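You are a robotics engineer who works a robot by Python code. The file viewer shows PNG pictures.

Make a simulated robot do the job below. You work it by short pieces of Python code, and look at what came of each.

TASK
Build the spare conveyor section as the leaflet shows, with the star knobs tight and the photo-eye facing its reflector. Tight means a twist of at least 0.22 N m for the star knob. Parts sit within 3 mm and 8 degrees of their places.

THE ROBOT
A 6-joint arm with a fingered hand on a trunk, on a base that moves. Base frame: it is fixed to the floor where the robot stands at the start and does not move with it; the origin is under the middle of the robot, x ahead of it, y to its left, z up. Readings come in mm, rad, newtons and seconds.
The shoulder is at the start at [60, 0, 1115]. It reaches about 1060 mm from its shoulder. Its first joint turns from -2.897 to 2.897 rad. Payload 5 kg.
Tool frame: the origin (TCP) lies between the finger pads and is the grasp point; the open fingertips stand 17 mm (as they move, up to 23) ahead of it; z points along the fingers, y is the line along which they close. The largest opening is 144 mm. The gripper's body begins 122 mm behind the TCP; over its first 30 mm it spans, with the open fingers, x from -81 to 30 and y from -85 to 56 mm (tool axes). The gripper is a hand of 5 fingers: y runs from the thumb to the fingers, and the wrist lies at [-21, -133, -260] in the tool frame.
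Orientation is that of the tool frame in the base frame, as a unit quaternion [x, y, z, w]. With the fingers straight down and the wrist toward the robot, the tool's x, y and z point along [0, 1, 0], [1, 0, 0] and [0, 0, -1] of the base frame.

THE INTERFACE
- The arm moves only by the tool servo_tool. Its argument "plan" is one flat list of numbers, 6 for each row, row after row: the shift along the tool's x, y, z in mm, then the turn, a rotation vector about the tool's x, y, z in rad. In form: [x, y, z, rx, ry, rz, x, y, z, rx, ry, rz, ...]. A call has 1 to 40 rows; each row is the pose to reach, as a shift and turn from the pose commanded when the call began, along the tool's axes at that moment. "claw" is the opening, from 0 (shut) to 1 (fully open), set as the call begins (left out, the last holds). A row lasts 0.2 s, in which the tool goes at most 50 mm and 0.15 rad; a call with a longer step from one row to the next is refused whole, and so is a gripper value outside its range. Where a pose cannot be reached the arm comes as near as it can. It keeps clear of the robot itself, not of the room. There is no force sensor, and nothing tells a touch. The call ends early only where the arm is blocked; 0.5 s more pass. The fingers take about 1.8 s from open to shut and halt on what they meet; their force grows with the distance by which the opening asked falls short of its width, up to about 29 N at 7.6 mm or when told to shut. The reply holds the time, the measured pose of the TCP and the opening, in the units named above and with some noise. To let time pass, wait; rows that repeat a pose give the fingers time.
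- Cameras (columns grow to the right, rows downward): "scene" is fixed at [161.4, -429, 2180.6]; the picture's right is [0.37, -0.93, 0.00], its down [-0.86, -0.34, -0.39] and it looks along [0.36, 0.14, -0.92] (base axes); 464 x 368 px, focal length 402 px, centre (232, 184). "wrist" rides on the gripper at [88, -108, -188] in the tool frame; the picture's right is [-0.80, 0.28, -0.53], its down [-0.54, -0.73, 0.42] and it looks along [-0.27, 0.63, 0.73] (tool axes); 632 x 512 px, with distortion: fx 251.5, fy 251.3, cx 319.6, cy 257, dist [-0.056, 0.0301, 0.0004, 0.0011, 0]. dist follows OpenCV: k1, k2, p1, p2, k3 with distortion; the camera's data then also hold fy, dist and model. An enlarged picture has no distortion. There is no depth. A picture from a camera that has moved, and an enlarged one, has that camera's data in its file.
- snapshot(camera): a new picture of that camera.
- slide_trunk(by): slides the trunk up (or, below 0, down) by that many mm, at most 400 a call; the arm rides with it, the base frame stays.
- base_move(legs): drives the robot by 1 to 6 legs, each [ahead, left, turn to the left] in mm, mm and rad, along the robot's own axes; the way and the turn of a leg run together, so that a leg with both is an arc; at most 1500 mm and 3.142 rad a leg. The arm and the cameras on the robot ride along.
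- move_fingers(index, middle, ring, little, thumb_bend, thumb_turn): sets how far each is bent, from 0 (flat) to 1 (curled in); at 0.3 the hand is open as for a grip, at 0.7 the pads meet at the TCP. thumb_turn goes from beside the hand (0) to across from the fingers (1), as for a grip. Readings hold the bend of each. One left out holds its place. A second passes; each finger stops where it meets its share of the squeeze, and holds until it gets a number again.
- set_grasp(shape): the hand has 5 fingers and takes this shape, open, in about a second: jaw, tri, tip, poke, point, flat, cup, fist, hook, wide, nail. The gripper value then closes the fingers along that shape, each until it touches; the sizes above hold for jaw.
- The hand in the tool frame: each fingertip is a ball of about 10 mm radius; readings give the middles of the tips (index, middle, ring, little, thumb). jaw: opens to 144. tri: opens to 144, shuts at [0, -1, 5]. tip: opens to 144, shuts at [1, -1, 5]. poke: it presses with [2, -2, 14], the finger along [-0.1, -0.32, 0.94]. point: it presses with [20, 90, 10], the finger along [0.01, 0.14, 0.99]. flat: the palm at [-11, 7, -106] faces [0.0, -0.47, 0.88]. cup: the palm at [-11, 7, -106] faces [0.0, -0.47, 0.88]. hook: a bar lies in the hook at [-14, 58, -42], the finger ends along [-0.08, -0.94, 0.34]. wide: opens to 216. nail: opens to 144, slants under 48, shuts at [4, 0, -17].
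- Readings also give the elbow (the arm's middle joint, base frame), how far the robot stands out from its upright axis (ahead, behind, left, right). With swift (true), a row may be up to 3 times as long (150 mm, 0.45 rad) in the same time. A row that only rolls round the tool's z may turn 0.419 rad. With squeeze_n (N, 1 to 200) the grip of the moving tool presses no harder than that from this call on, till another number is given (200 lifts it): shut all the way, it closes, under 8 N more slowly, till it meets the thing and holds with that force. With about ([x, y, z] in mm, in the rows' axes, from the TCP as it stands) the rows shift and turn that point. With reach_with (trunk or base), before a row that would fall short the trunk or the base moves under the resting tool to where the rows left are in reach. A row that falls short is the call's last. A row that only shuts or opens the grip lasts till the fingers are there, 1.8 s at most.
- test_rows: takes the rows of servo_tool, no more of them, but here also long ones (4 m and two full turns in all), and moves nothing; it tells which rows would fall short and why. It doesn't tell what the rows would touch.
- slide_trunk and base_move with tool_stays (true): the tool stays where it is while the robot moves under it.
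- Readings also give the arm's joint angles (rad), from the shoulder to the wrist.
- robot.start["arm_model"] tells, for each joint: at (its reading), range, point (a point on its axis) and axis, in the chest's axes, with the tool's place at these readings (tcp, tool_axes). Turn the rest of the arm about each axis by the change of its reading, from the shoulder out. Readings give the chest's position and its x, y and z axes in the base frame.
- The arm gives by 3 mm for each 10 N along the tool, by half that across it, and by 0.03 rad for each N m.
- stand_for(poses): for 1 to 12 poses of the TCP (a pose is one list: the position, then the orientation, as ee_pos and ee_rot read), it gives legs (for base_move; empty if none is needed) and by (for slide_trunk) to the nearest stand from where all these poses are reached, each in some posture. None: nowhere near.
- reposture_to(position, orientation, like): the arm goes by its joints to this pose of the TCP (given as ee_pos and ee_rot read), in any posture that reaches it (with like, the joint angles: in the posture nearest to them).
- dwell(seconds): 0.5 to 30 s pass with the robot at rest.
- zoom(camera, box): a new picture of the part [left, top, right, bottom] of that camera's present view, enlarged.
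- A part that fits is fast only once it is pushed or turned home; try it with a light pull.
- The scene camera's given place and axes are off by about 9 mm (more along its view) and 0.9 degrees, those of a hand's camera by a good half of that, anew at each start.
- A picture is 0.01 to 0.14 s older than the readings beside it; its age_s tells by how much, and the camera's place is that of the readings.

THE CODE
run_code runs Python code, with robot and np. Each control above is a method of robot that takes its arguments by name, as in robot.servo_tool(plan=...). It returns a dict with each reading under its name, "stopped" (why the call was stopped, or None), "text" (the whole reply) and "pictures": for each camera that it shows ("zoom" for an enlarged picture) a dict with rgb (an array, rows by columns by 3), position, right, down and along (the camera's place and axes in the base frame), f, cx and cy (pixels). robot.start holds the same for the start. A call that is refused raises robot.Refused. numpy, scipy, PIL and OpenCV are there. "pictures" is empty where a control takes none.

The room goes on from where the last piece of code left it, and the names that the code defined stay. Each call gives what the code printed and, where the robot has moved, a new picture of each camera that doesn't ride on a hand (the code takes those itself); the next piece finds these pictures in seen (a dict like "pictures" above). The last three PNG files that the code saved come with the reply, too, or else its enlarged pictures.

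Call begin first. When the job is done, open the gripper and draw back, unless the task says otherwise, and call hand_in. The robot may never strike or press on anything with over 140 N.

Request:
begin()

```text
The code runs in /workdir/runs/start0.
t: 0.0
ee_pos: [-5.1, -462.1, 1037.2]
ee_rot: [0.707, 0.707, 0.0, 0.0]
width: 143.9
shape: jaw
bend: [0.3, 0.3, 0.3, 0.3, 0.3, 0.97]
fingertips: [[9.2, 81.3, 4.9], [-16.3, 81.8, 5.7], [-39.2, 83.2, -0.4], [-61.2, 80.0, -26.0], [-0.3, -82.4, 3.7]]
joint angles: [1.96, 0.283, 0.0, 1.745, 0.075, 1.71, -2.667]
elbow: [8.1, -126.7, 1441.9]
trunk travel left (down, up): [-524.0, 66.0]
robot x, y, heading: [-0.2, -2.6, -0.001]
stands out: [319.0, 319.0, 319.0, 551.0]
chest position: [-1.3, -1.4, 1114.1]
chest axes: [[1.0, 0.0, 0.0008], [0.0, 1.0, 0.0009], [-0.0008, -0.0009, 1.0]]
at 0 s; pictures: scene
```

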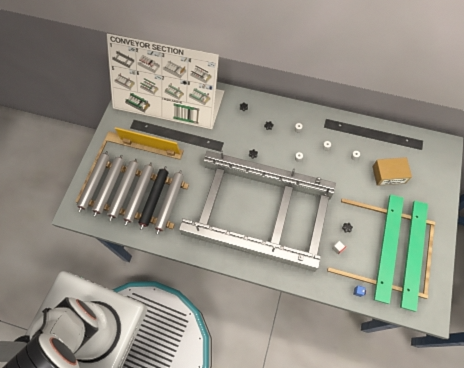

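```python
import numpy as np
from PIL import Image
print(robot.start.keys())
print(robot.start['arm_model'])
p=robot.start['pictures']['scene']
print({k:v for k,v in p.items() if k!='rgb'})
r=robot.zoom(camera='scene',box=[100,28,230,132])
z=r['pictures']['zoom'];print(z['rgb'].shape,{k:v for k,v in z.items() if k!='rgb'})
Image.fromarray(z['rgb']).save('leaf.png')
r=robot.zoom(camera='scene',box=[170,130,350,280])
Image.fromarray(r['pictures']['zoom']['rgb']).save('frame.png')
r=robot.zoom(camera='scene',box=[60,110,230,250])
Image.fromarray(r['pictures']['zoom']['rgb']).save('rollers.png')
```

```text
dict_keys(['stopped', 'text', 't', 'ee_pos', 'ee_rot', 'width', 'shape', 'bend', 'fingertips', 'joint angles', 'elbow', 'trunk travel left (down, up)', 'robot x, y, heading', 'stands out', 'chest position', 'chest axes', 'pictures', 'arm_model'])
{'at': [1.96088, 0.28222, 0.0, 1.74463, 0.07575, 1.70972, -2.66721], 'range': [[-2.86234, 2.86234], [-1.46608, 2.05949], [0.0, 0.0], [0.03491, 2.56563], [-2.86234, 2.86234], [-2.86234, 2.86234], [-3.00197, 3.00197]], 'point': [[60.8, 0.9, -171.4], [60.9, 1.0, 0.2], [49.8, -26.2, 102.1], [9.4, -124.5, 329.2], [-42.0, -249.5, 306.7], [-137.3, -481.3, 184.1], [-95.2, -481.3, 128.1]], 'axis': [[-0.0008, -0.0009, -1.0], [0.9249, -0.3802, -0.0004], [0.0, 0.0, 0.0], [0.9249, -0.3802, -0.0004], [-0.3417, -0.8308, -0.4394], [0.6168, -0.7705, -0.1612], [0.6012, -0.0007, -0.7991]], 'slides': [False, False, False, False, False, False, False], 'tcp': [-4.2, -460.2, -76.2], 'tool_axes': [[0.0001, 1.0, -0.0008], [1.0, -0.0001, -0.0008], [-0.0008, -0.0008, -1.0]]}
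{'position': array([ 161.4, -429. , 2180.6]), 'right': array([ 0.3657, -0.9308,  0.    ]), 'down': array([-0.8589, -0.3374, -0.3852]), 'along': array([ 0.3585,  0.1408, -0.9228]), 'f': 401.8, 'cx': 232.0, 'cy': 184.0, 'age_s': 0.065}
(368, 464, 3) {'position': array([ 161.4, -429. , 2180.6]), 'right': array([ 0.3657, -0.9308,  0.    ]), 'down': array([-0.8589, -0.3374, -0.3852]), 'along': array([ 0.3585,  0.1408, -0.9228]), 'f': 1421.6, 'cx': 469.1, 'cy': 552.0, 'age_s': 0.065}
at 0 s; pictures: leaf.png, frame.png, rollers.png
```

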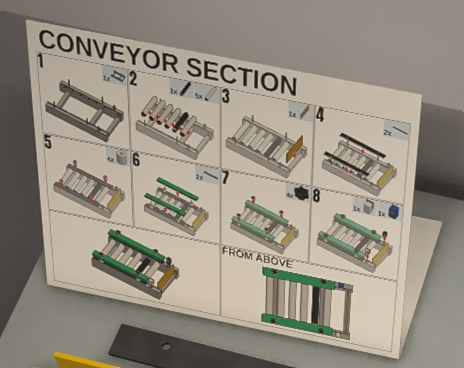

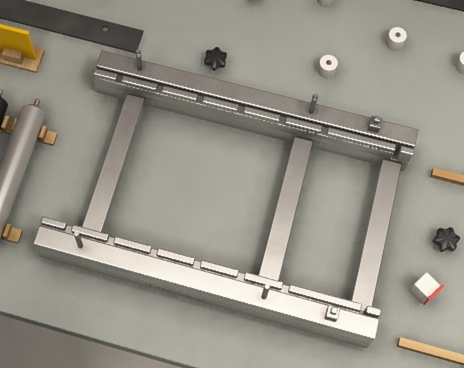

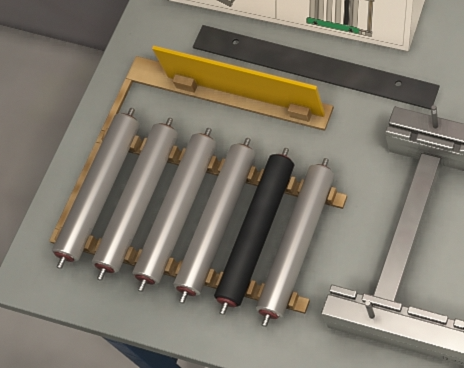

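```python
def zoom(box,cam='scene',name=None,up=2):
    r=robot.zoom(camera=cam,box=list(box)); z=r['pictures']['zoom']
    if name:
        im=Image.fromarray(z['rgb']); im=im.resize((int(im.width*up),int(im.height*up)),Image.BICUBIC); im.save(name)
    return z
zoom([106,38,166,86],name='a.png');zoom([160,46,220,100],name='b.png');zoom([110,82,220,130],name='c.png')
```

```text
at 0 s; pictures: a.png, b.png, c.png
```

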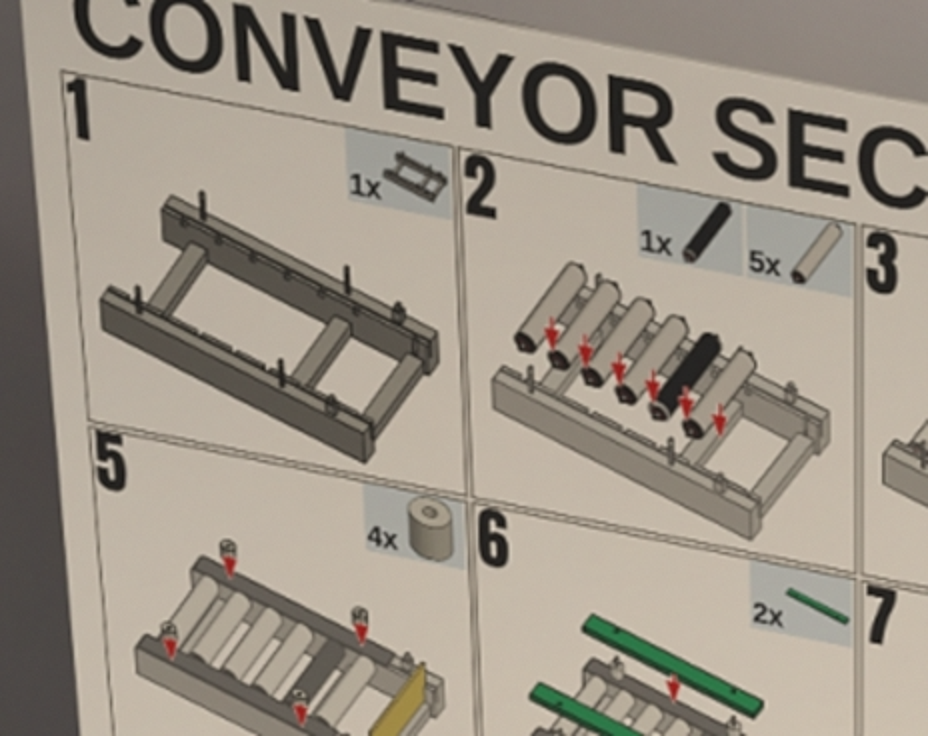

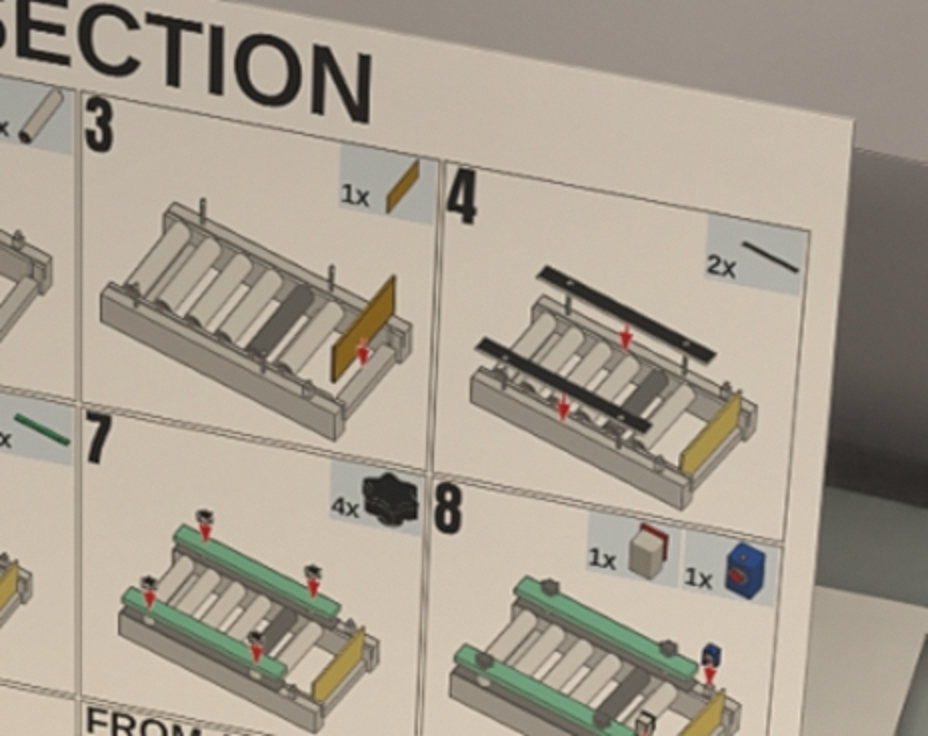

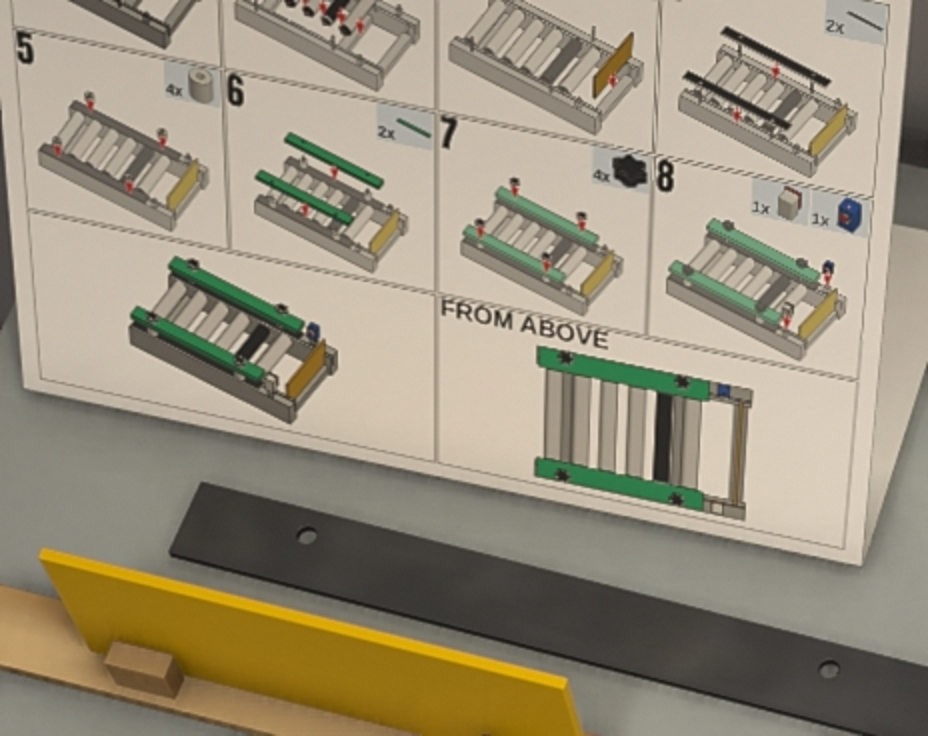

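```python
zoom([310,180,460,320],name='a.png');zoom([230,90,430,200],name='b.png');zoom([320,215,380,305],name='c.png')
```

```text
at 0 s; pictures: a.png, b.png, c.png
```

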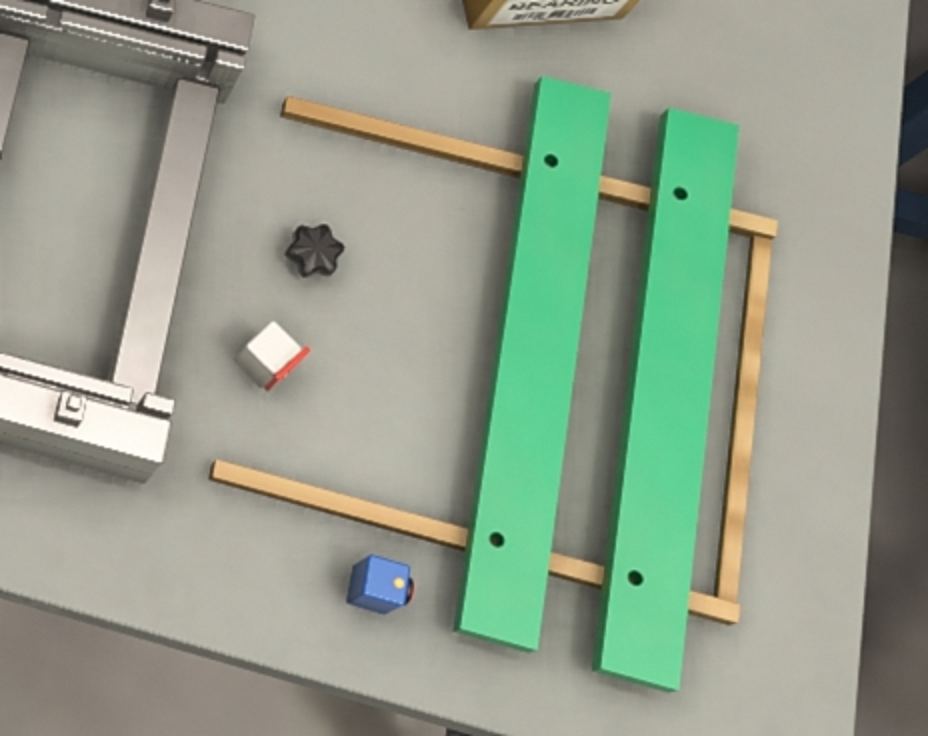

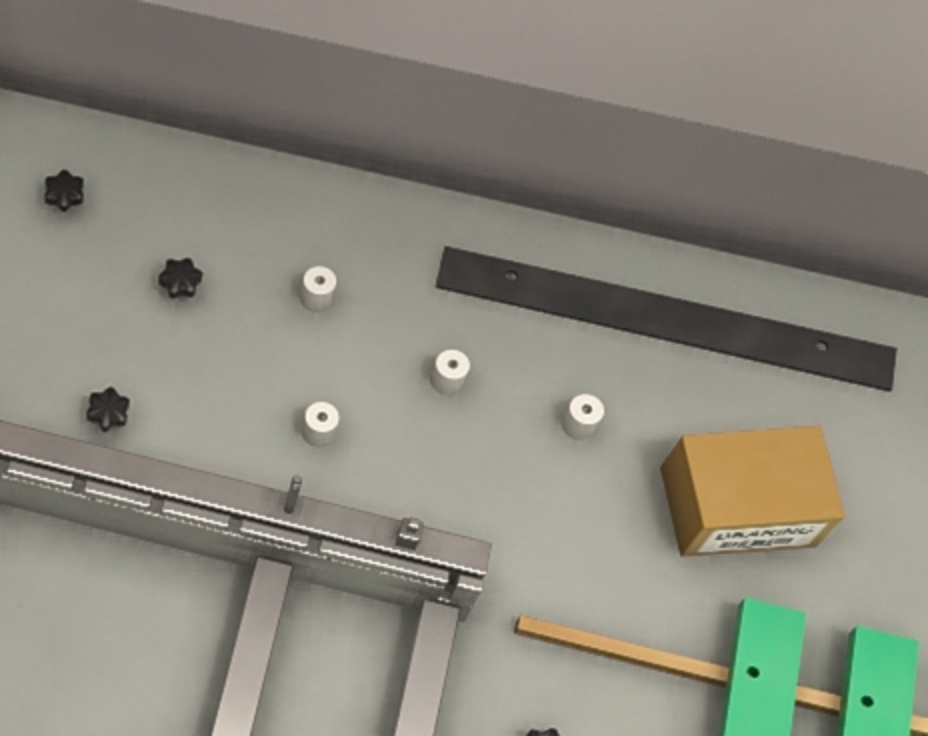

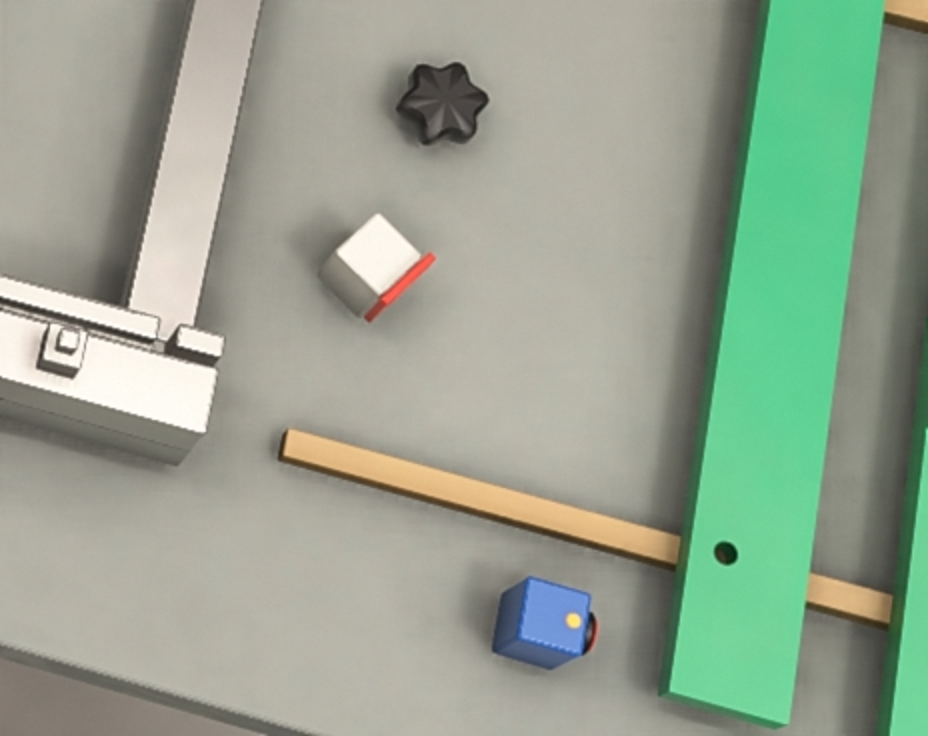

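```python
from scipy.spatial.transform import Rotation as Rot
import cv2
np.set_printoptions(precision=1,suppress=True)
def ray(p,u,v):
    if 'dist' in p and p['dist'] is not None:
        K=np.array([[p['f'],0,p['cx']],[0,p.get('fy',p['f']),p['cy']],[0,0,1.]])
        x,y=cv2.undistortPoints(np.array([[[u,v]]],float),K,np.array(p['dist'],float))[0,0]
    else:
        x,y=(u-p['cx'])/p['f'],(v-p['cy'])/p['f']
    d=np.array(p['along'])+x*np.array(p['right'])+y*np.array(p['down'])
    return np.array(p['position'],float),d/np.linalg.norm(d)
def onz(p,u,v,z):
    o,d=ray(p,u,v); return o+d*(z-o[2])/d[2]
S0=robot.start['pictures']['scene']
for z in (750,850):
  for n,uv in dict(tl=(52,227),tr=(449,337),far=(222,84),fr2=(463,134),frameNL=(183,226),frameNR=(316,262),frameFL=(207,152),frameFR=(334,182),leafL=(112,108),leafR=(213,128)).items():
    print(z,n,onz(S0,*uv,z))
zoom([160,85,215,130],name='a.png');zoom([108,65,168,112],name='b.png');zoom([170,72,220,112],name='c.png')
```

```text
750 tl [313.9 345.2 750. ]
750 tr [  467.7 -1085.    750. ]
750 far [1135.7   -0.1  750. ]
750 fr2 [ 1266.2 -1005.2   750. ]
750 frameNL [ 494.3 -103.6  750. ]
750 frameNR [ 546.  -600.1  750. ]
750 frameFL [809.5 -67.3 750. ]
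750 frameFR [ 869.2 -574.7  750. ]
750 leafL [854.4 383.3 750. ]
750 leafR [920.1 -47.4 750. ]
850 tl [303.2 291.  850. ]
850 tr [  446.2 -1039.1   850. ]
850 far [1067.6  -30.   850. ]
850 fr2 [1189.  -964.9  850. ]
850 frameNL [ 471.1 -126.4  850. ]
850 frameNR [ 519.2 -588.1  850. ]
850 frameFL [764.2 -92.5 850. ]
850 frameFR [ 819.7 -564.5  850. ]
850 leafL [806.  326.5 850. ]
850 leafR [867.1 -74.1 850. ]
at 0 s; pictures: a.png, b.png, c.png
```

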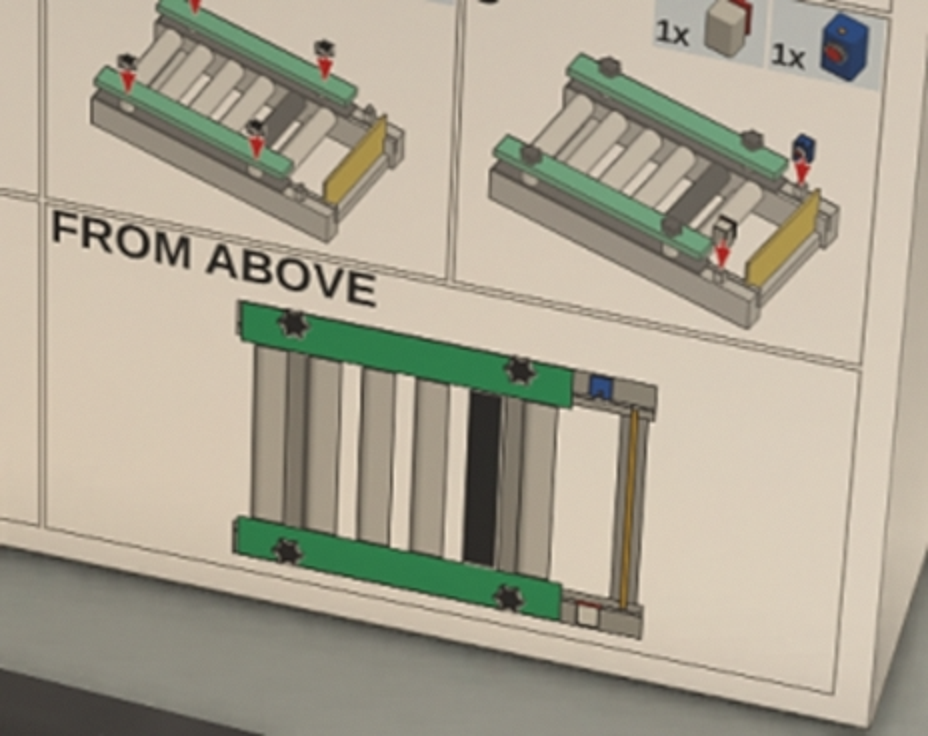

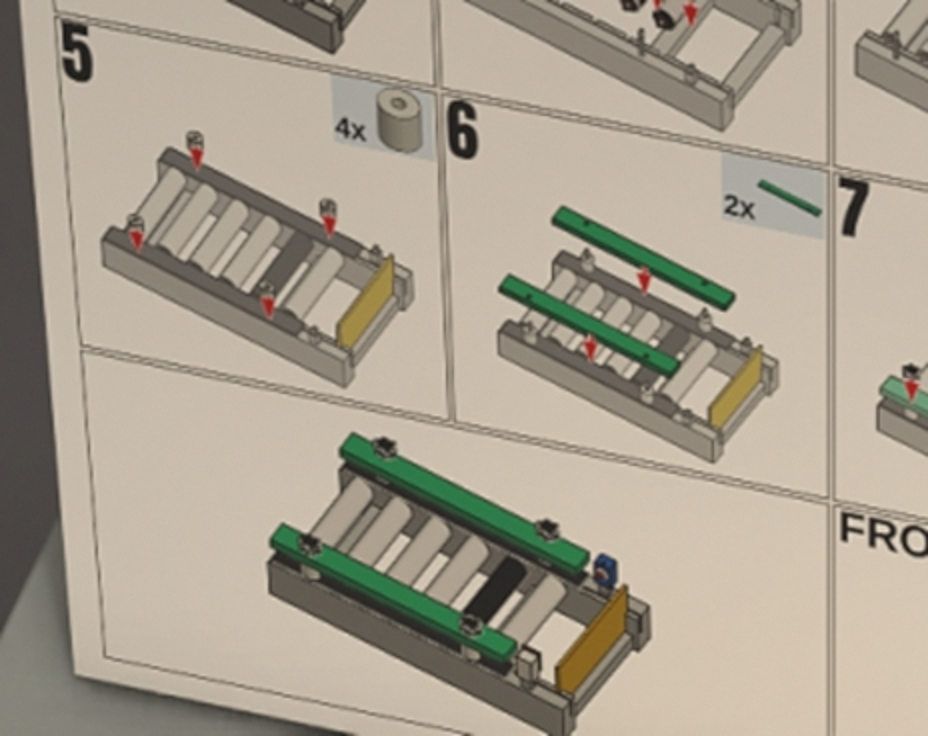

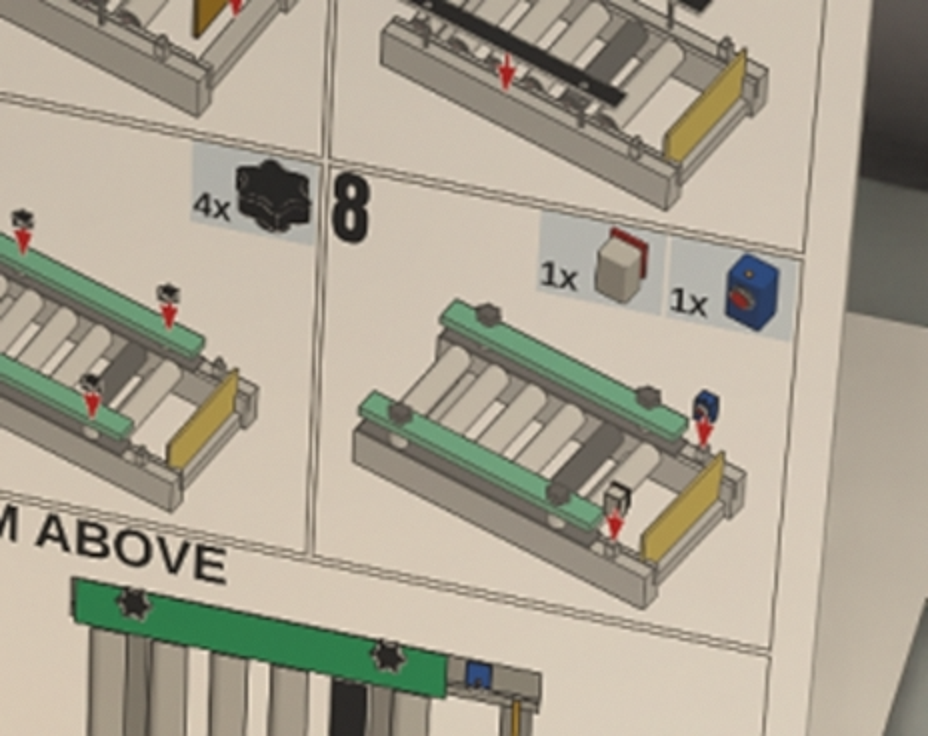

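```python
import time,pickle
R0=np.array([[0,1,0],[1,0,0],[0,0,-1.]]).T
def Rz(a): return Rot.from_rotvec([0,0,a]).as_matrix()
def RY(deg): return Rz(np.radians(deg))@R0
last=robot.start
def upd(r):
    global last
    last=r; return r
def pose(r=None):
    r=r or last
    return np.array(r['ee_pos'],float),Rot.from_quat(r['ee_rot']).as_matrix()
r=robot.snapshot(camera='wrist')
print(r.keys()); print(r['text'])
w=r['pictures']['wrist']; print({k:v for k,v in w.items() if k!='rgb'})
print(repr(r.get('ee_pos')),repr(r.get('ee_rot')), w['right'].tolist())
Image.fromarray(w['rgb']).save('a.png')
```

```text
dict_keys(['stopped', 'text', 'taken', 'pictures'])
taken
{'position': array([-113.3, -374.6, 1224.3]), 'right': array([ 0.3, -0.8,  0.5]), 'down': array([-0.7, -0.5, -0.4]), 'along': array([ 0.6, -0.3, -0.7]), 'f': 251.5, 'cx': 319.6, 'cy': 257.0, 'fy': 251.3, 'dist': array([-0.1,  0. ,  0. ,  0. ,  0. ]), 'model': 'radial', 'age_s': 0.025}
None None [0.2832, -0.7975, 0.5328]
at 0 s; pictures: a.png
```

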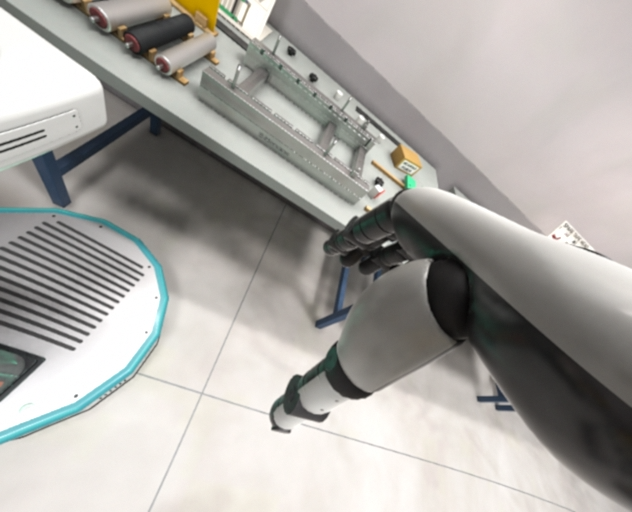

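```python
np.set_printoptions(precision=2,suppress=True,linewidth=160)
AM=robot.start['arm_model']
JI=[0,1,3,4,5,6]
Q0=np.array(AM['at'])[JI]; RNG=np.array(AM['range'])[JI]; PT=np.array(AM['point'])[JI]; AX=np.array(AM['axis'])[JI]; AX/=np.linalg.norm(AX,axis=1)[:,None]
T0p=np.array(AM['tcp']); T0R=np.array(AM['tool_axes']).T
def rod(a,t):
    K=np.array([[0,-a[2],a[1]],[a[2],0,-a[0]],[-a[1],a[0],0]]); return np.eye(3)+np.sin(t)*K+(1-np.cos(t))*K@K
def fk(q,full=False):
    R=np.eye(3);t=np.zeros(3);pts=[];axs=[]
    for i in range(6):
        pts.append(R@PT[i]+t);axs.append(R@AX[i])
        Ri=rod(AX[i],q[i]-Q0[i]); t=t+R@(PT[i]-Ri@PT[i]); R=R@Ri
    p=R@T0p+t; RR=R@T0R
    return (p,RR,np.array(pts),np.array(axs)) if full else (p,RR)
def ik(p,R,q,it=60):
    q=np.array(q,float)
    for k in range(it):
        pp,RR,pts,axs=fk(q,True)
        e=np.r_[p-pp,300*Rot.from_matrix(R@RR.T).as_rotvec()]
        if np.linalg.norm(e)<0.05: return q,True
        J=np.vstack([np.cross(axs,pp-pts).T,300*axs.T])
        dq=J.T@np.linalg.solve(J@J.T+25*np.eye(6),e)
        m=np.abs(dq).max()
        if m>0.4: dq*=0.4/m
        q=np.clip(q+dq,RNG[:,0],RNG[:,1])
    return q,False
def qnow(): return np.array(last['joint angles'])[JI]
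def tri(obs):
    A=np.zeros((3,3));b=np.zeros(3)
    for p,u,v in obs:
        o,d=ray(p,u,v);M=np.eye(3)-np.outer(d,d);A+=M;b+=M@o
    X=np.linalg.solve(A,b)
    res=[np.linalg.norm(np.cross(X-ray(p,u,v)[0],ray(p,u,v)[1])) for p,u,v in obs]
    return X,np.array(res)
print(fk(qnow()))
print(tri([(S0,183,225),(w,203,70)]))
print(tri([(S0,159,231),(w,155,68)]))
# yaw range with chest at origin
for pos in ([450,0,-250],[600,0,-250],[750,0,-250],[600,0,-350],[600,0,-100]):
    q,ok=ik(np.array(pos,float),RY(0),[0,0.5,1.6,0.07,1.7,-2.6],200)
    out=[]
    for s in (1,-1):
        qq=q.copy();a=0
        while abs(a)<400:
            q2,ok2=ik(np.array(pos,float),RY(a+5*s),qq)
            if not ok2 or np.abs(q2-qq).max()>0.6: break
            qq=q2;a+=5*s
        out.append((a,qq))
    print(pos,ok,q,out)
```

```text
(array([  -3.82, -459.9 ,  -76.71]), array([[-0.,  1., -0.],
       [ 1.,  0.,  0.],
       [ 0., -0., -1.]]))
(array([ 463.38, -107.4 ,  863.16]), array([21.79, 21.79]))
(array([420.86, -30.11, 821.14]), array([21.09, 21.09]))
[450, 0, -250] False [ 0.09 -0.05  2.57  2.74  0.18 -2.9 ] [(0, array([ 0.09, -0.05,  2.57,  2.74,  0.18, -2.9 ])), (0, array([ 0.09, -0.05,  2.57,  2.74,  0.18, -2.9 ]))]
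[600, 0, -250] True [ 0.06  0.3   2.24  2.47  0.06 -2.55] [(0, array([ 0.06,  0.3 ,  2.24,  2.47,  0.06, -2.55])), (0, array([ 0.06,  0.3 ,  2.24,  2.47,  0.06, -2.55]))]
[750, 0, -250] True [ 0.04  0.61  1.73  0.11  0.18 -0.23] [(110, array([ 0.16,  1.34,  0.41, -0.17,  2.13, -2.82])), (-130, array([-0.15,  1.39,  0.3 , -1.41,  2.49,  1.39]))]
[600, 0, -350] False [ 0.06  0.56  2.21  2.86  0.32 -3.  ] [(120, array([ 0.17,  0.96,  1.38,  0.06,  1.52, -2.98])), (0, array([ 0.06,  0.56,  2.21,  2.86,  0.32, -3.  ]))]
[600, 0, -100] True [ 0.06  0.01  2.15  0.    0.4  -0.24] [(115, array([ 0.18,  0.59,  1.36, -0.13,  1.96, -2.92])), (-225, array([ 0.12,  0.67,  1.22, -0.4 ,  2.21,  2.99]))]
at 0 s; pictures: none, as the robot has not moved
```

```python
P=[];Q=[]
for i in range(5):
    r=upd(robot.dwell(seconds=0.5)); P.append(r['ee_pos']);Q.append(r['ee_rot'])
    print(r['t'],r['ee_pos'],r['ee_rot'],r['robot x, y, heading'],r['chest position'],r['joint angles'])
def allik(pos,R,n=25,seed=0):
    rng=np.random.default_rng(seed);sols=[]
    for k in range(n):
        q=np.array([np.arctan2(-pos[1],pos[0]-60),0.5,1.6,*rng.uniform(-2.8,2.8,3)])
        q,ok=ik(np.array(pos,float),R,q,80)
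        if ok and not any(np.abs(q-s).max()<0.05 for s in sols): sols.append(q)
    return sols
def yawrange(pos,q,a0):
    out=[]
    for s in (1,-1):
        qq=q.copy();a=a0;m=9
        while abs(a-a0)<400:
            q2,ok2=ik(np.array(pos,float),RY(a+5*s),qq)
            if not ok2 or np.abs(q2-qq).max()>0.45: break
            qq=q2;a+=5*s
        out.append(a)
    return out
for z in (-250,-100,0,100):
  for x in (450,600,750,900):
    s=allik([x,0,z],RY(0),10)
    print(x,z,[(np.round(q,1).tolist(),yawrange([x,0,z],q,0)) for q in s])
```

```text
0.5 [-5.4, -461.8, 1037.5] [0.707, 0.707, 0.001, 0.0] [-0.2, -2.6, -0.001] [-1.3, -1.5, 1114.1] [1.962, 0.283, 0.0, 1.744, 0.075, 1.712, -2.669]
1.0 [-5.4, -461.8, 1037.6] [0.707, 0.707, 0.001, 0.0] [-0.2, -2.6, -0.001] [-1.3, -1.5, 1114.1] [1.962, 0.283, 0.0, 1.744, 0.075, 1.712, -2.669]
1.5 [-5.4, -461.8, 1037.5] [0.707, 0.707, 0.001, 0.0] [-0.2, -2.6, -0.001] [-1.3, -1.5, 1114.1] [1.962, 0.283, 0.0, 1.744, 0.075, 1.712, -2.669]
2.0 [-5.4, -461.8, 1037.5] [0.707, 0.707, 0.001, 0.0] [-0.2, -2.6, -0.001] [-1.3, -1.5, 1114.1] [1.962, 0.283, 0.0, 1.744, 0.075, 1.712, -2.669]
2.5 [-5.4, -461.8, 1037.5] [0.707, 0.707, 0.001, 0.0] [-0.2, -2.6, -0.001] [-1.3, -1.5, 1114.1] [1.962, 0.283, 0.0, 1.744, 0.075, 1.712, -2.669]
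450 -250 []
600 -250 [([0.1, 0.3, 2.2, 2.5, 0.1, -2.5], [0, 0]), ([0.1, 0.3, 2.2, -0.6, -0.1, 0.6], [0, 0])]
750 -250 [([0.0, 0.6, 1.7, 0.1, 0.2, -0.2], [110, 0])]
900 -250 [([0.0, 1.0, 1.0, -0.1, 0.5, -0.2], [45, -60])]
450 -100 [([0.1, -0.4, 2.5, 0.0, 0.5, -0.3], [115, -220])]
600 -100 [([0.1, 0.0, 2.1, 0.0, 0.4, -0.2], [115, -225])]
750 -100 [([0.0, 0.4, 1.6, -0.1, 0.5, -0.2], [100, -120])]
900 -100 [([0.0, 0.9, 0.9, -0.2, 0.9, -0.3], [35, -50])]
450 0 [([0.1, -0.5, 2.4, -0.1, 0.8, -0.3], [115, -225])]
600 0 [([0.1, -0.1, 2.0, -0.1, 0.7, -0.3], [115, -150])]
750 0 [([0.0, 0.3, 1.5, -0.2, 0.8, -0.3], [85, -105])]
900 0 [([0.0, 0.9, 0.6, -0.3, 1.2, -0.4], [15, -35]), ([0.0, 0.9, 0.6, -2.8, -1.2, -2.9], [5, 0])]
450 100 [([0.1, -0.6, 2.1, -0.2, 1.1, -0.4], [110, -135]), ([0.1, -0.6, 2.1, -2.8, -1.1, -3.0], [0, 0])]
600 100 [([0.1, -0.1, 1.8, -0.2, 1.0, -0.3], [105, -120]), ([0.1, -0.1, 1.8, -2.8, -1.0, -3.0], [0, 0])]
750 100 [([0.0, 0.3, 1.3, -0.3, 1.1, -0.3], [70, -85]), ([0.0, 0.3, 1.3, -2.8, -1.1, -2.9], [0, 0])]
900 100 []
at 3 s; pictures: scene
```

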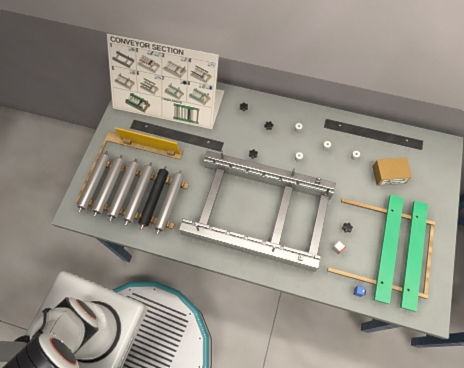

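```python
CMD=list(pose())
def sync():
    global CMD
    CMD=list(pose())
def rows_for(wps,step=35,ang=0.11,start=None):
    p0,Ra=start or CMD; rows=[];pp,RR=p0,Ra
    for wp in wps:
        p,R=wp[0],wp[1]; st=wp[2] if len(wp)>2 else step
        p=np.array(p,float); rv=Rot.from_matrix(RR.T@R).as_rotvec()
        n=max(1,int(np.ceil(max(np.linalg.norm(p-pp)/st,np.linalg.norm(rv)/ang)-1e-9)))
        for k in range(1,n+1):
            rows.append((pp+(p-pp)*k/n, RR@Rot.from_rotvec(rv*k/n).as_matrix()))
        pp,RR=p,R
    return rows
def flat(rows,base):
    p0,Ra=base;out=[]
    for p,R in rows: out+=list(Ra.T@(p-p0))+list(Rot.from_matrix(Ra.T@R).as_rotvec())
    return [float(x) for x in out]
def yawof(R): return np.degrees(np.arctan2(R[1,1],R[0,1]))
def status(r=None):
    r=r or last; p,R=pose(r)
    print('t',r['t'],'p',p,'yaw %.1f'%yawof(R),'err',p-CMD[0],np.degrees(Rot.from_matrix(R@CMD[1].T).as_rotvec()),'w',r['width'],'q',np.array(r['joint angles'])[JI],'chest z',r['chest position'][2],r['stopped'] or '')
class Stop(Exception): pass
def path(wps,step=35,ang=0.11,claw=None,sq=None,hold=0,verbose=True,raise_=True):
    global CMD
    rows=rows_for(wps,step,ang); rows+= [rows[-1]]*hold
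    while rows:
        # chunk: at most 40 rows and < 2.5 rad from the base pose
        n=0
        while n<min(40,len(rows)) and (n==0 or Rot.from_matrix(CMD[1].T@rows[n][1]).magnitude()<2.6): n+=1
        ch,rows=rows[:n],rows[n:]
        kw={}
        if claw is not None: kw['claw']=float(claw)
        if sq is not None: kw['squeeze_n']=float(sq)
        r=upd(robot.servo_tool(plan=flat(ch,CMD),**kw)); claw=None
        CMD=[ch[-1][0].copy(),ch[-1][1].copy()]
        if r['stopped']:
            print('STOPPED',r['text']); status(); sync()
            if raise_: raise Stop(r['stopped'])
            return r
    if verbose: status()
    return r
def go(p,R=None,**k):
    if R is None: R=CMD[1]
    if np.isscalar(R): R=RY(R)
    return path([(p,R)],**k)
def test(wps,step=200,ang=0.5):
    rows=rows_for(wps,step,ang); r=robot.test_rows(plan=flat(rows[:40],CMD)); return r['text']
def snap(name=None,up=1.5):
    w=robot.snapshot(camera='wrist')['pictures']['wrist']
    if name:
        im=Image.fromarray(w['rgb']); im.resize((int(im.width*up),int(im.height*up)),Image.BICUBIC).save(name)
    return w
wps=[([150,-470,1100],RY(-15)),([430,-300,1100],RY(-20))]
print(test(wps))
```

```text
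every row is in reach
fingertips at the last pose, as now bent (base frame): [[510.0, -319.0, 1094.0], [502.0, -342.0, 1093.0], [495.0, -364.0, 1100.0], [485.0, -384.0, 1126.0], [353.0, -271.0, 1097.0]]
at 3 s; pictures: scene
```

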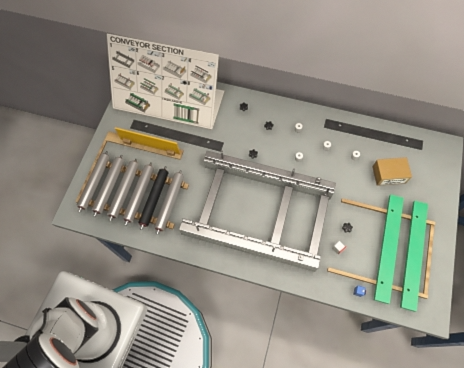

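```python
path(wps)
V=[]
V.append(snap('a.png'))
```

```text
t 6.1 p [ 430.4 -298.6 1099.3] yaw -20.2 err [ 0.4  1.4 -0.7] [ 0.09  0.07 -0.2 ] w 143.9 q [ 0.85 -0.21  2.15  0.27  0.79 -1.  ] chest z 1115.7
at 6 s; pictures: scene, a.png
```

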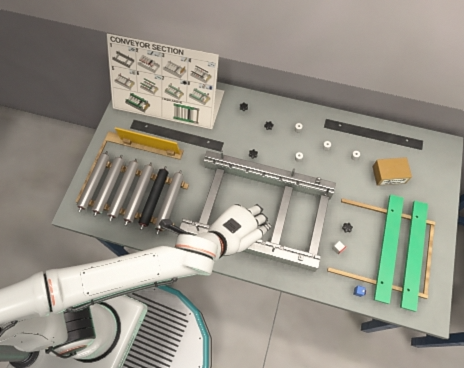

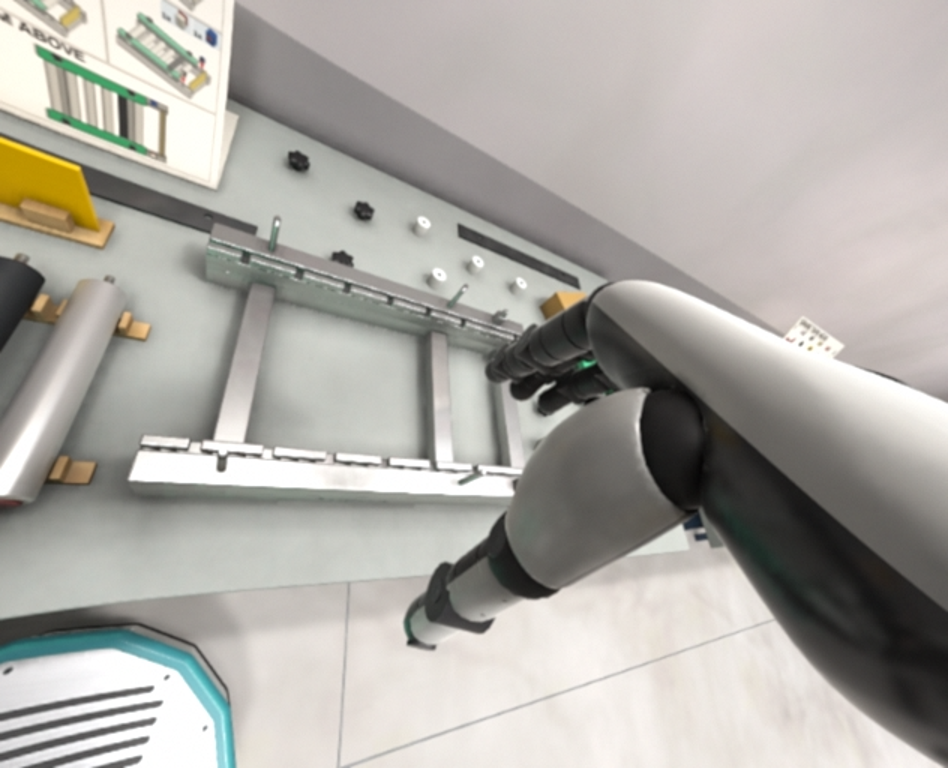

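```python
def view(name=None):
    w=snap(name); w['tool']=pose(); return w
V=[view()]
for i,(p,y) in enumerate([([620,-300,1060],-10),([650,-250,1050],-60),([650,-400,1050],40)]):
    print(test([(p,RY(y))]).split('\n')[0])
    go(p,y); V.append(view('abc'[i]+'.png'))
```

```text
every row is in reach
t 8.4 p [ 618.7 -298.5 1058.5] yaw -10.0 err [-1.3  1.5 -1.5] [0.   0.   0.02] w 144.0 q [ 0.61  0.25  1.73  0.28  0.71 -0.92] chest z 1114.6 
every row is in reach
t 10.5 p [ 650.1 -248.9 1048.7] yaw -60.1 err [ 0.1  1.1 -1.3] [-0.19 -0.17 -0.09] w 144.0 q [ 0.28  0.28  1.72 -0.89  0.89  0.93] chest z 1114.6 
every row is in reach
t 14.8 p [ 649.9 -398.5 1049.6] yaw 40.0 err [-0.1  1.5 -0.4] [-0.15 -0.06  0.05] w 144.0 q [ 0.78  0.87  0.8   0.12  1.72 -2.09] chest z 1113.3
at 15 s; pictures: scene, a.png, b.png, c.png
```

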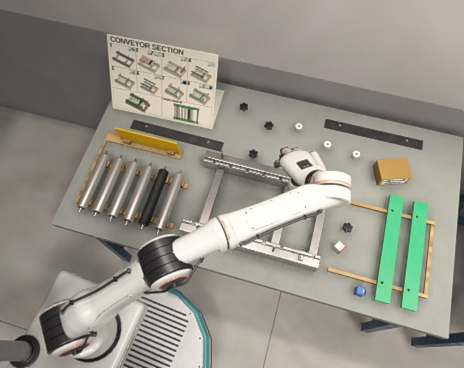

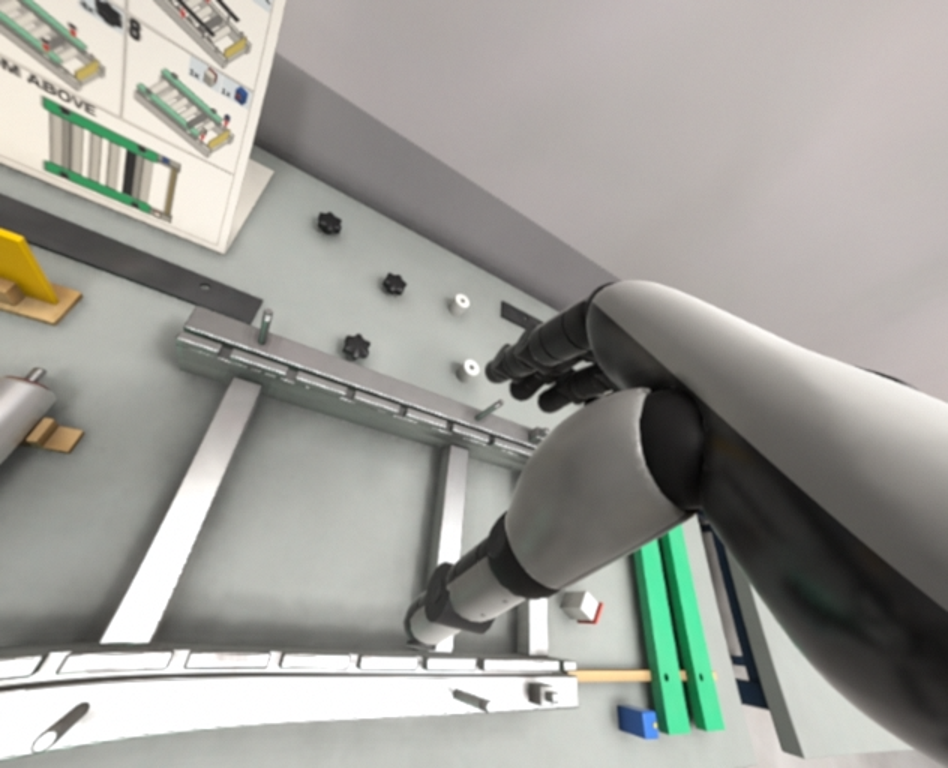

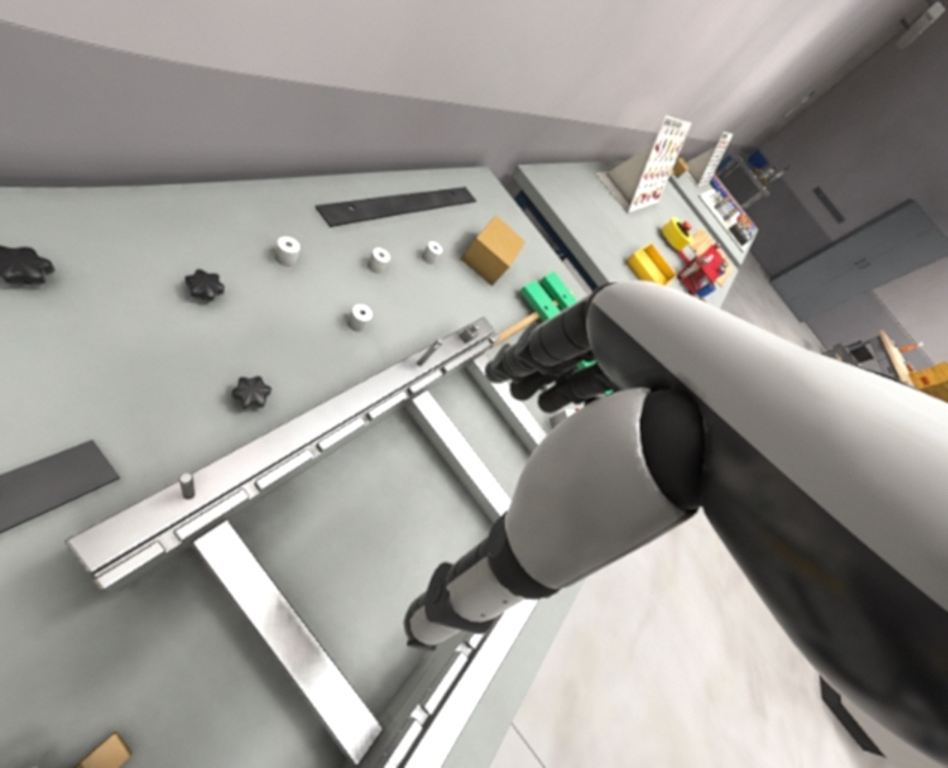

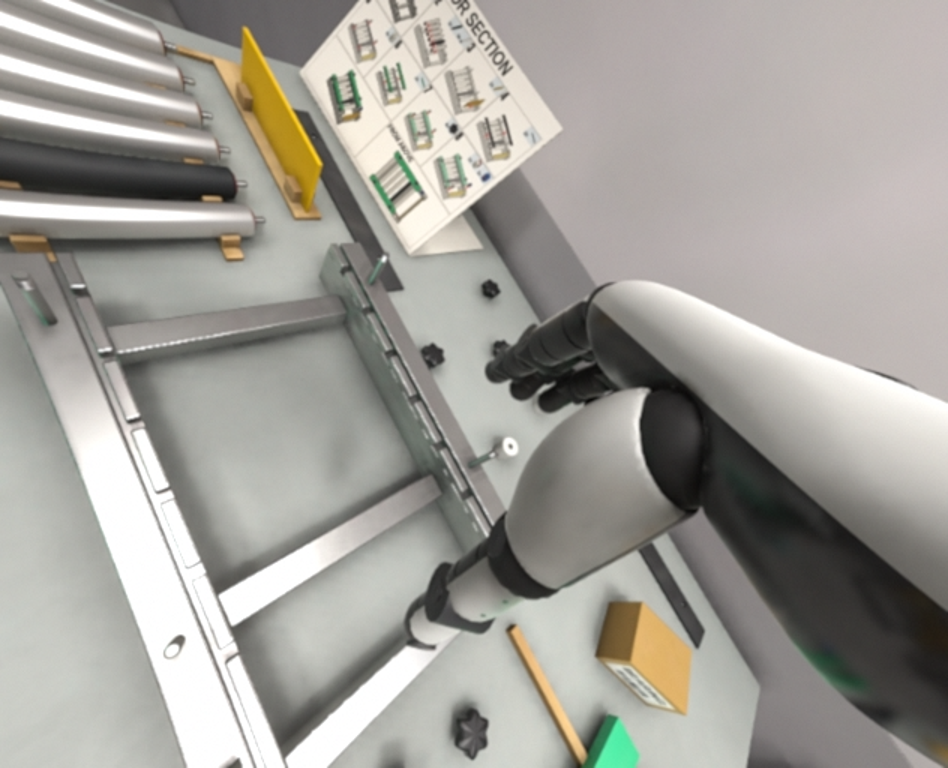

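```python
def o(w,u,v,s=1.5): return (w,u/s,v/s)
SP=[tri([o(V[0],438,276),o(V[1],471,369),o(V[2],362,314),o(V[3],510,446)]),
    tri([o(V[0],423,223),o(V[1],460,301),o(V[2],288,245)]),
    tri([o(V[0],477,262),o(V[2],381,255)]),
    tri([o(V[0],520,283),o(V[2],434,247)])]
for s in SP: print(s)
print('strip corner',tri([o(V[0],458,224),o(V[1],501,301),o(V[2],316,206)]))
def proj(p,X):
    X=np.atleast_2d(np.array(X,float))-p['position']
    z=X@p['along']; x=X@p['right']/z; y=X@p['down']/z
    if p.get('dist') is not None:
        k1,k2,p1,p2,k3=p['dist']; r2=x*x+y*y; f=1+k1*r2+k2*r2*r2+k3*r2**3
        x,y=x*f+2*p1*x*y+p2*(r2+2*x*x), y*f+p1*(r2+2*y*y)+2*p2*x*y
    return np.c_[p['cx']+p['f']*x,p['cy']+p.get('fy',p['f'])*y].squeeze()
w=V[3];u,v=proj(w,SP[0][0]);print(u,v)
t=time.time()
z=zoom([u-52,v-42,u+52,v+42],cam='wrist',name='a.png',up=1.5);print({k:v for k,v in z.items() if k!='rgb'},z['rgb'].shape,time.time()-t, proj(z,SP[0][0]))
u,v=100,60
z=zoom([0,0,200,160],cam='wrist',name='b.png',up=1.5);print({k:v for k,v in z.items() if k!='rgb'})
z=zoom([190,0,390,170],cam='wrist',name='c.png',up=1.5);print({k:v for k,v in z.items() if k!='rgb'})
```

```text
(array([ 883.74, -389.47,  820.79]), array([0.48, 1.77, 0.63, 1.26]))
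(array([1009.65, -347.9 ,  819.47]), array([1.02, 2.1 , 1.14]))
(array([ 970.96, -475.29,  821.31]), array([0.53, 0.53]))
(array([ 970.81, -588.4 ,  820.97]), array([0.63, 0.63]))
strip corner (array([1093.83, -438.27,  797.82]), array([0.97, 2.  , 1.06]))
339.5676066921396 297.68848461664845
{'position': array([ 512.6, -401.9, 1237.3]), 'right': array([ 0.73, -0.43,  0.53]), 'down': array([-0.21, -0.88, -0.42]), 'along': array([ 0.65,  0.2 , -0.73]), 'f': 1514.1, 'cx': 194.4, 'cy': 7.9, 'age_s': 0.028} (511, 632, 3) 1.5993399620056152 [314.74 253.4 ]
{'position': array([ 512.6, -401.9, 1237.3]), 'right': array([ 0.73, -0.43,  0.53]), 'down': array([-0.21, -0.88, -0.42]), 'along': array([ 0.65,  0.2 , -0.73]), 'f': 776.0, 'cx': 1001.4, 'cy': 812.6, 'age_s': 0.028}
{'position': array([ 512.6, -401.9, 1237.3]), 'right': array([ 0.73, -0.43,  0.53]), 'down': array([-0.21, -0.88, -0.42]), 'along': array([ 0.65,  0.2 , -0.73]), 'f': 727.8, 'cx': 405.0, 'cy': 764.5, 'age_s': 0.028}
at 15 s; pictures: a.png, b.png, c.png
```

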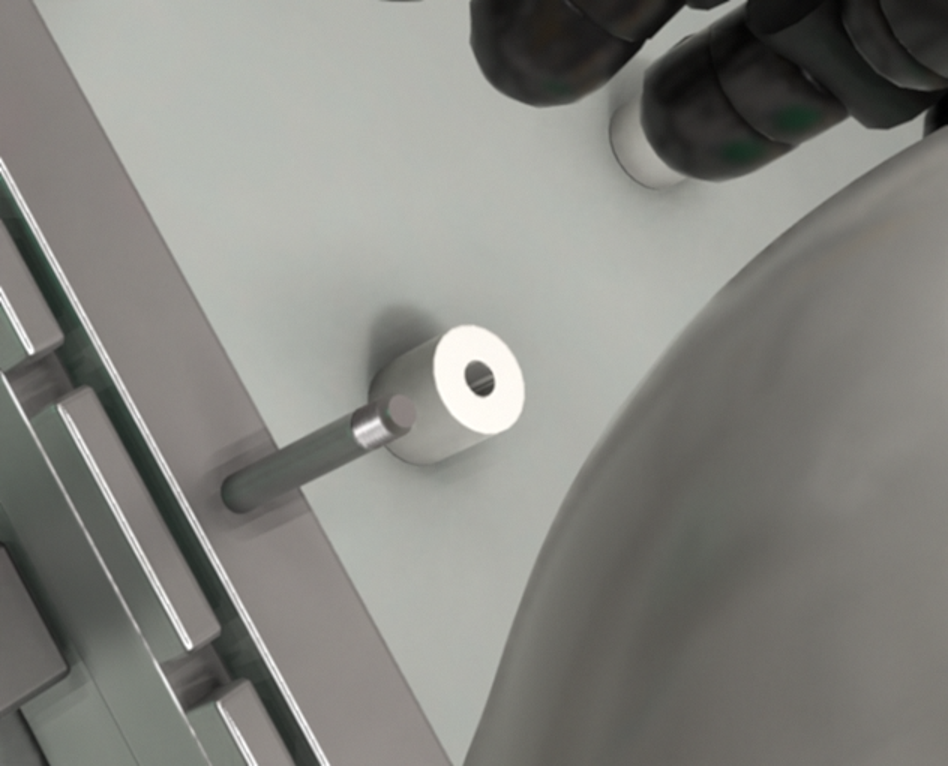

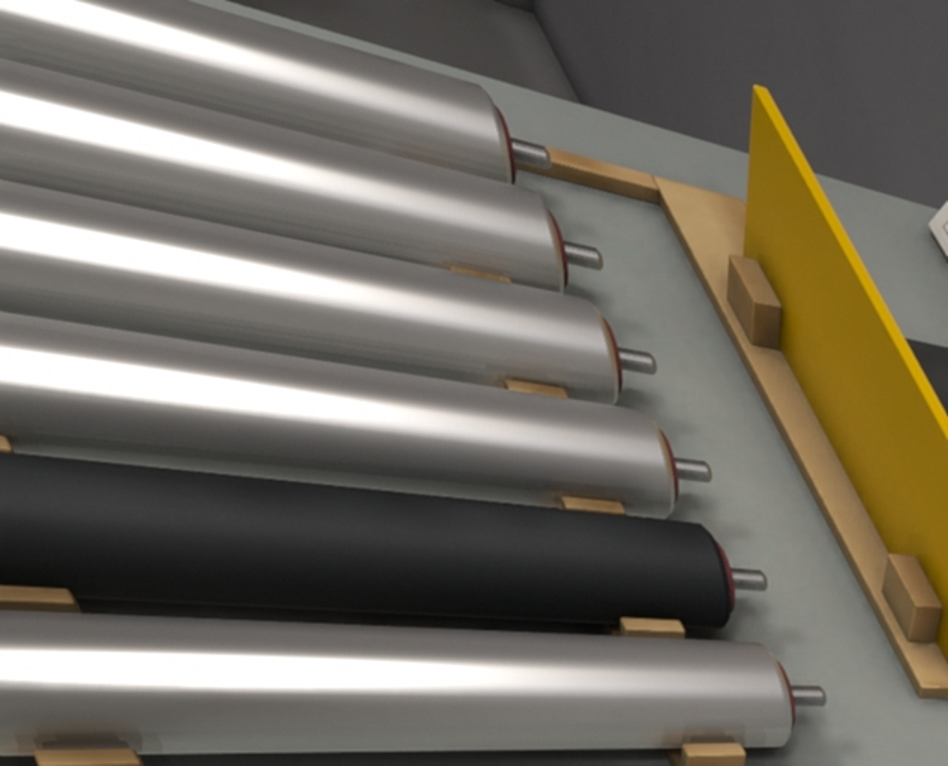

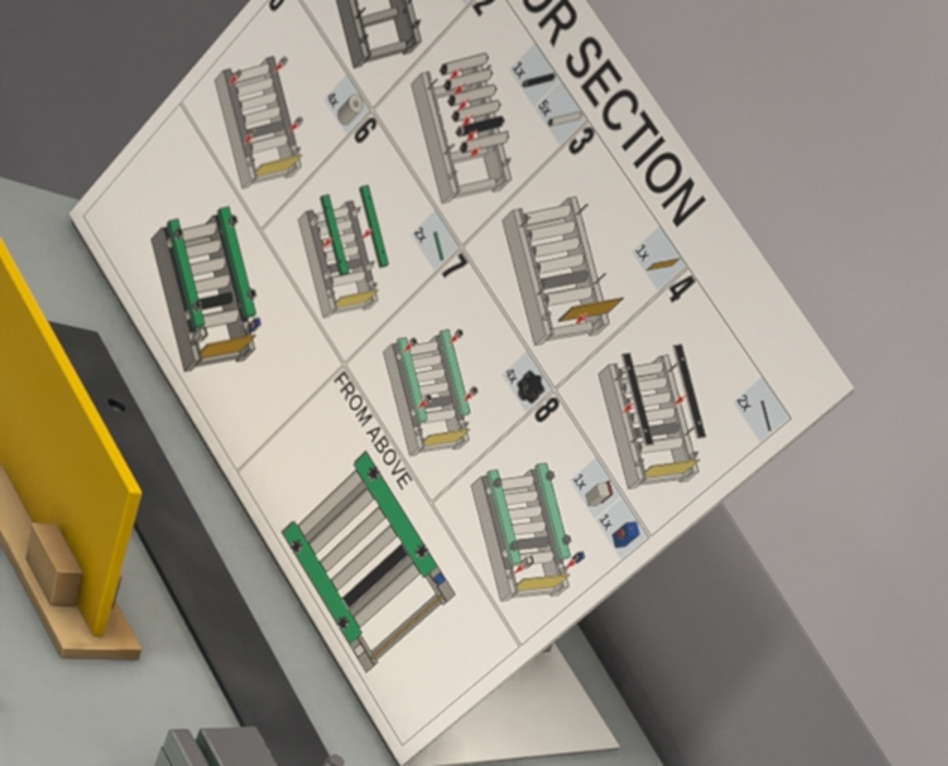

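```python
TZ=794
for uv in [(0,619),(350,581),(680,550)]: print(onz(V[0],uv[0]/1.5,uv[1]/1.5,TZ))
for zz in (800,900,1000): print(zz,onz(S0,63,272,zz),onz(S0,141,305,zz))
print(tri([(S0,63,272),(w0:=robot.start['pictures']['scene'],63,272.1)]) if 0 else '')
```

```text
[350.52 -49.06 794.  ]
[ 376.31 -313.76  794.  ]
[ 441.5  -994.87  794.  ]
800 [184.12 199.37 800.  ] [184.02 -96.74 800.  ]
900 [182.47 153.86 900.  ] [ 182.38 -120.81  900.  ]
1000 [ 180.83  108.34 1000.  ] [ 180.75 -144.87 1000.  ]
at 15 s; pictures: none, as the robot has not moved
```

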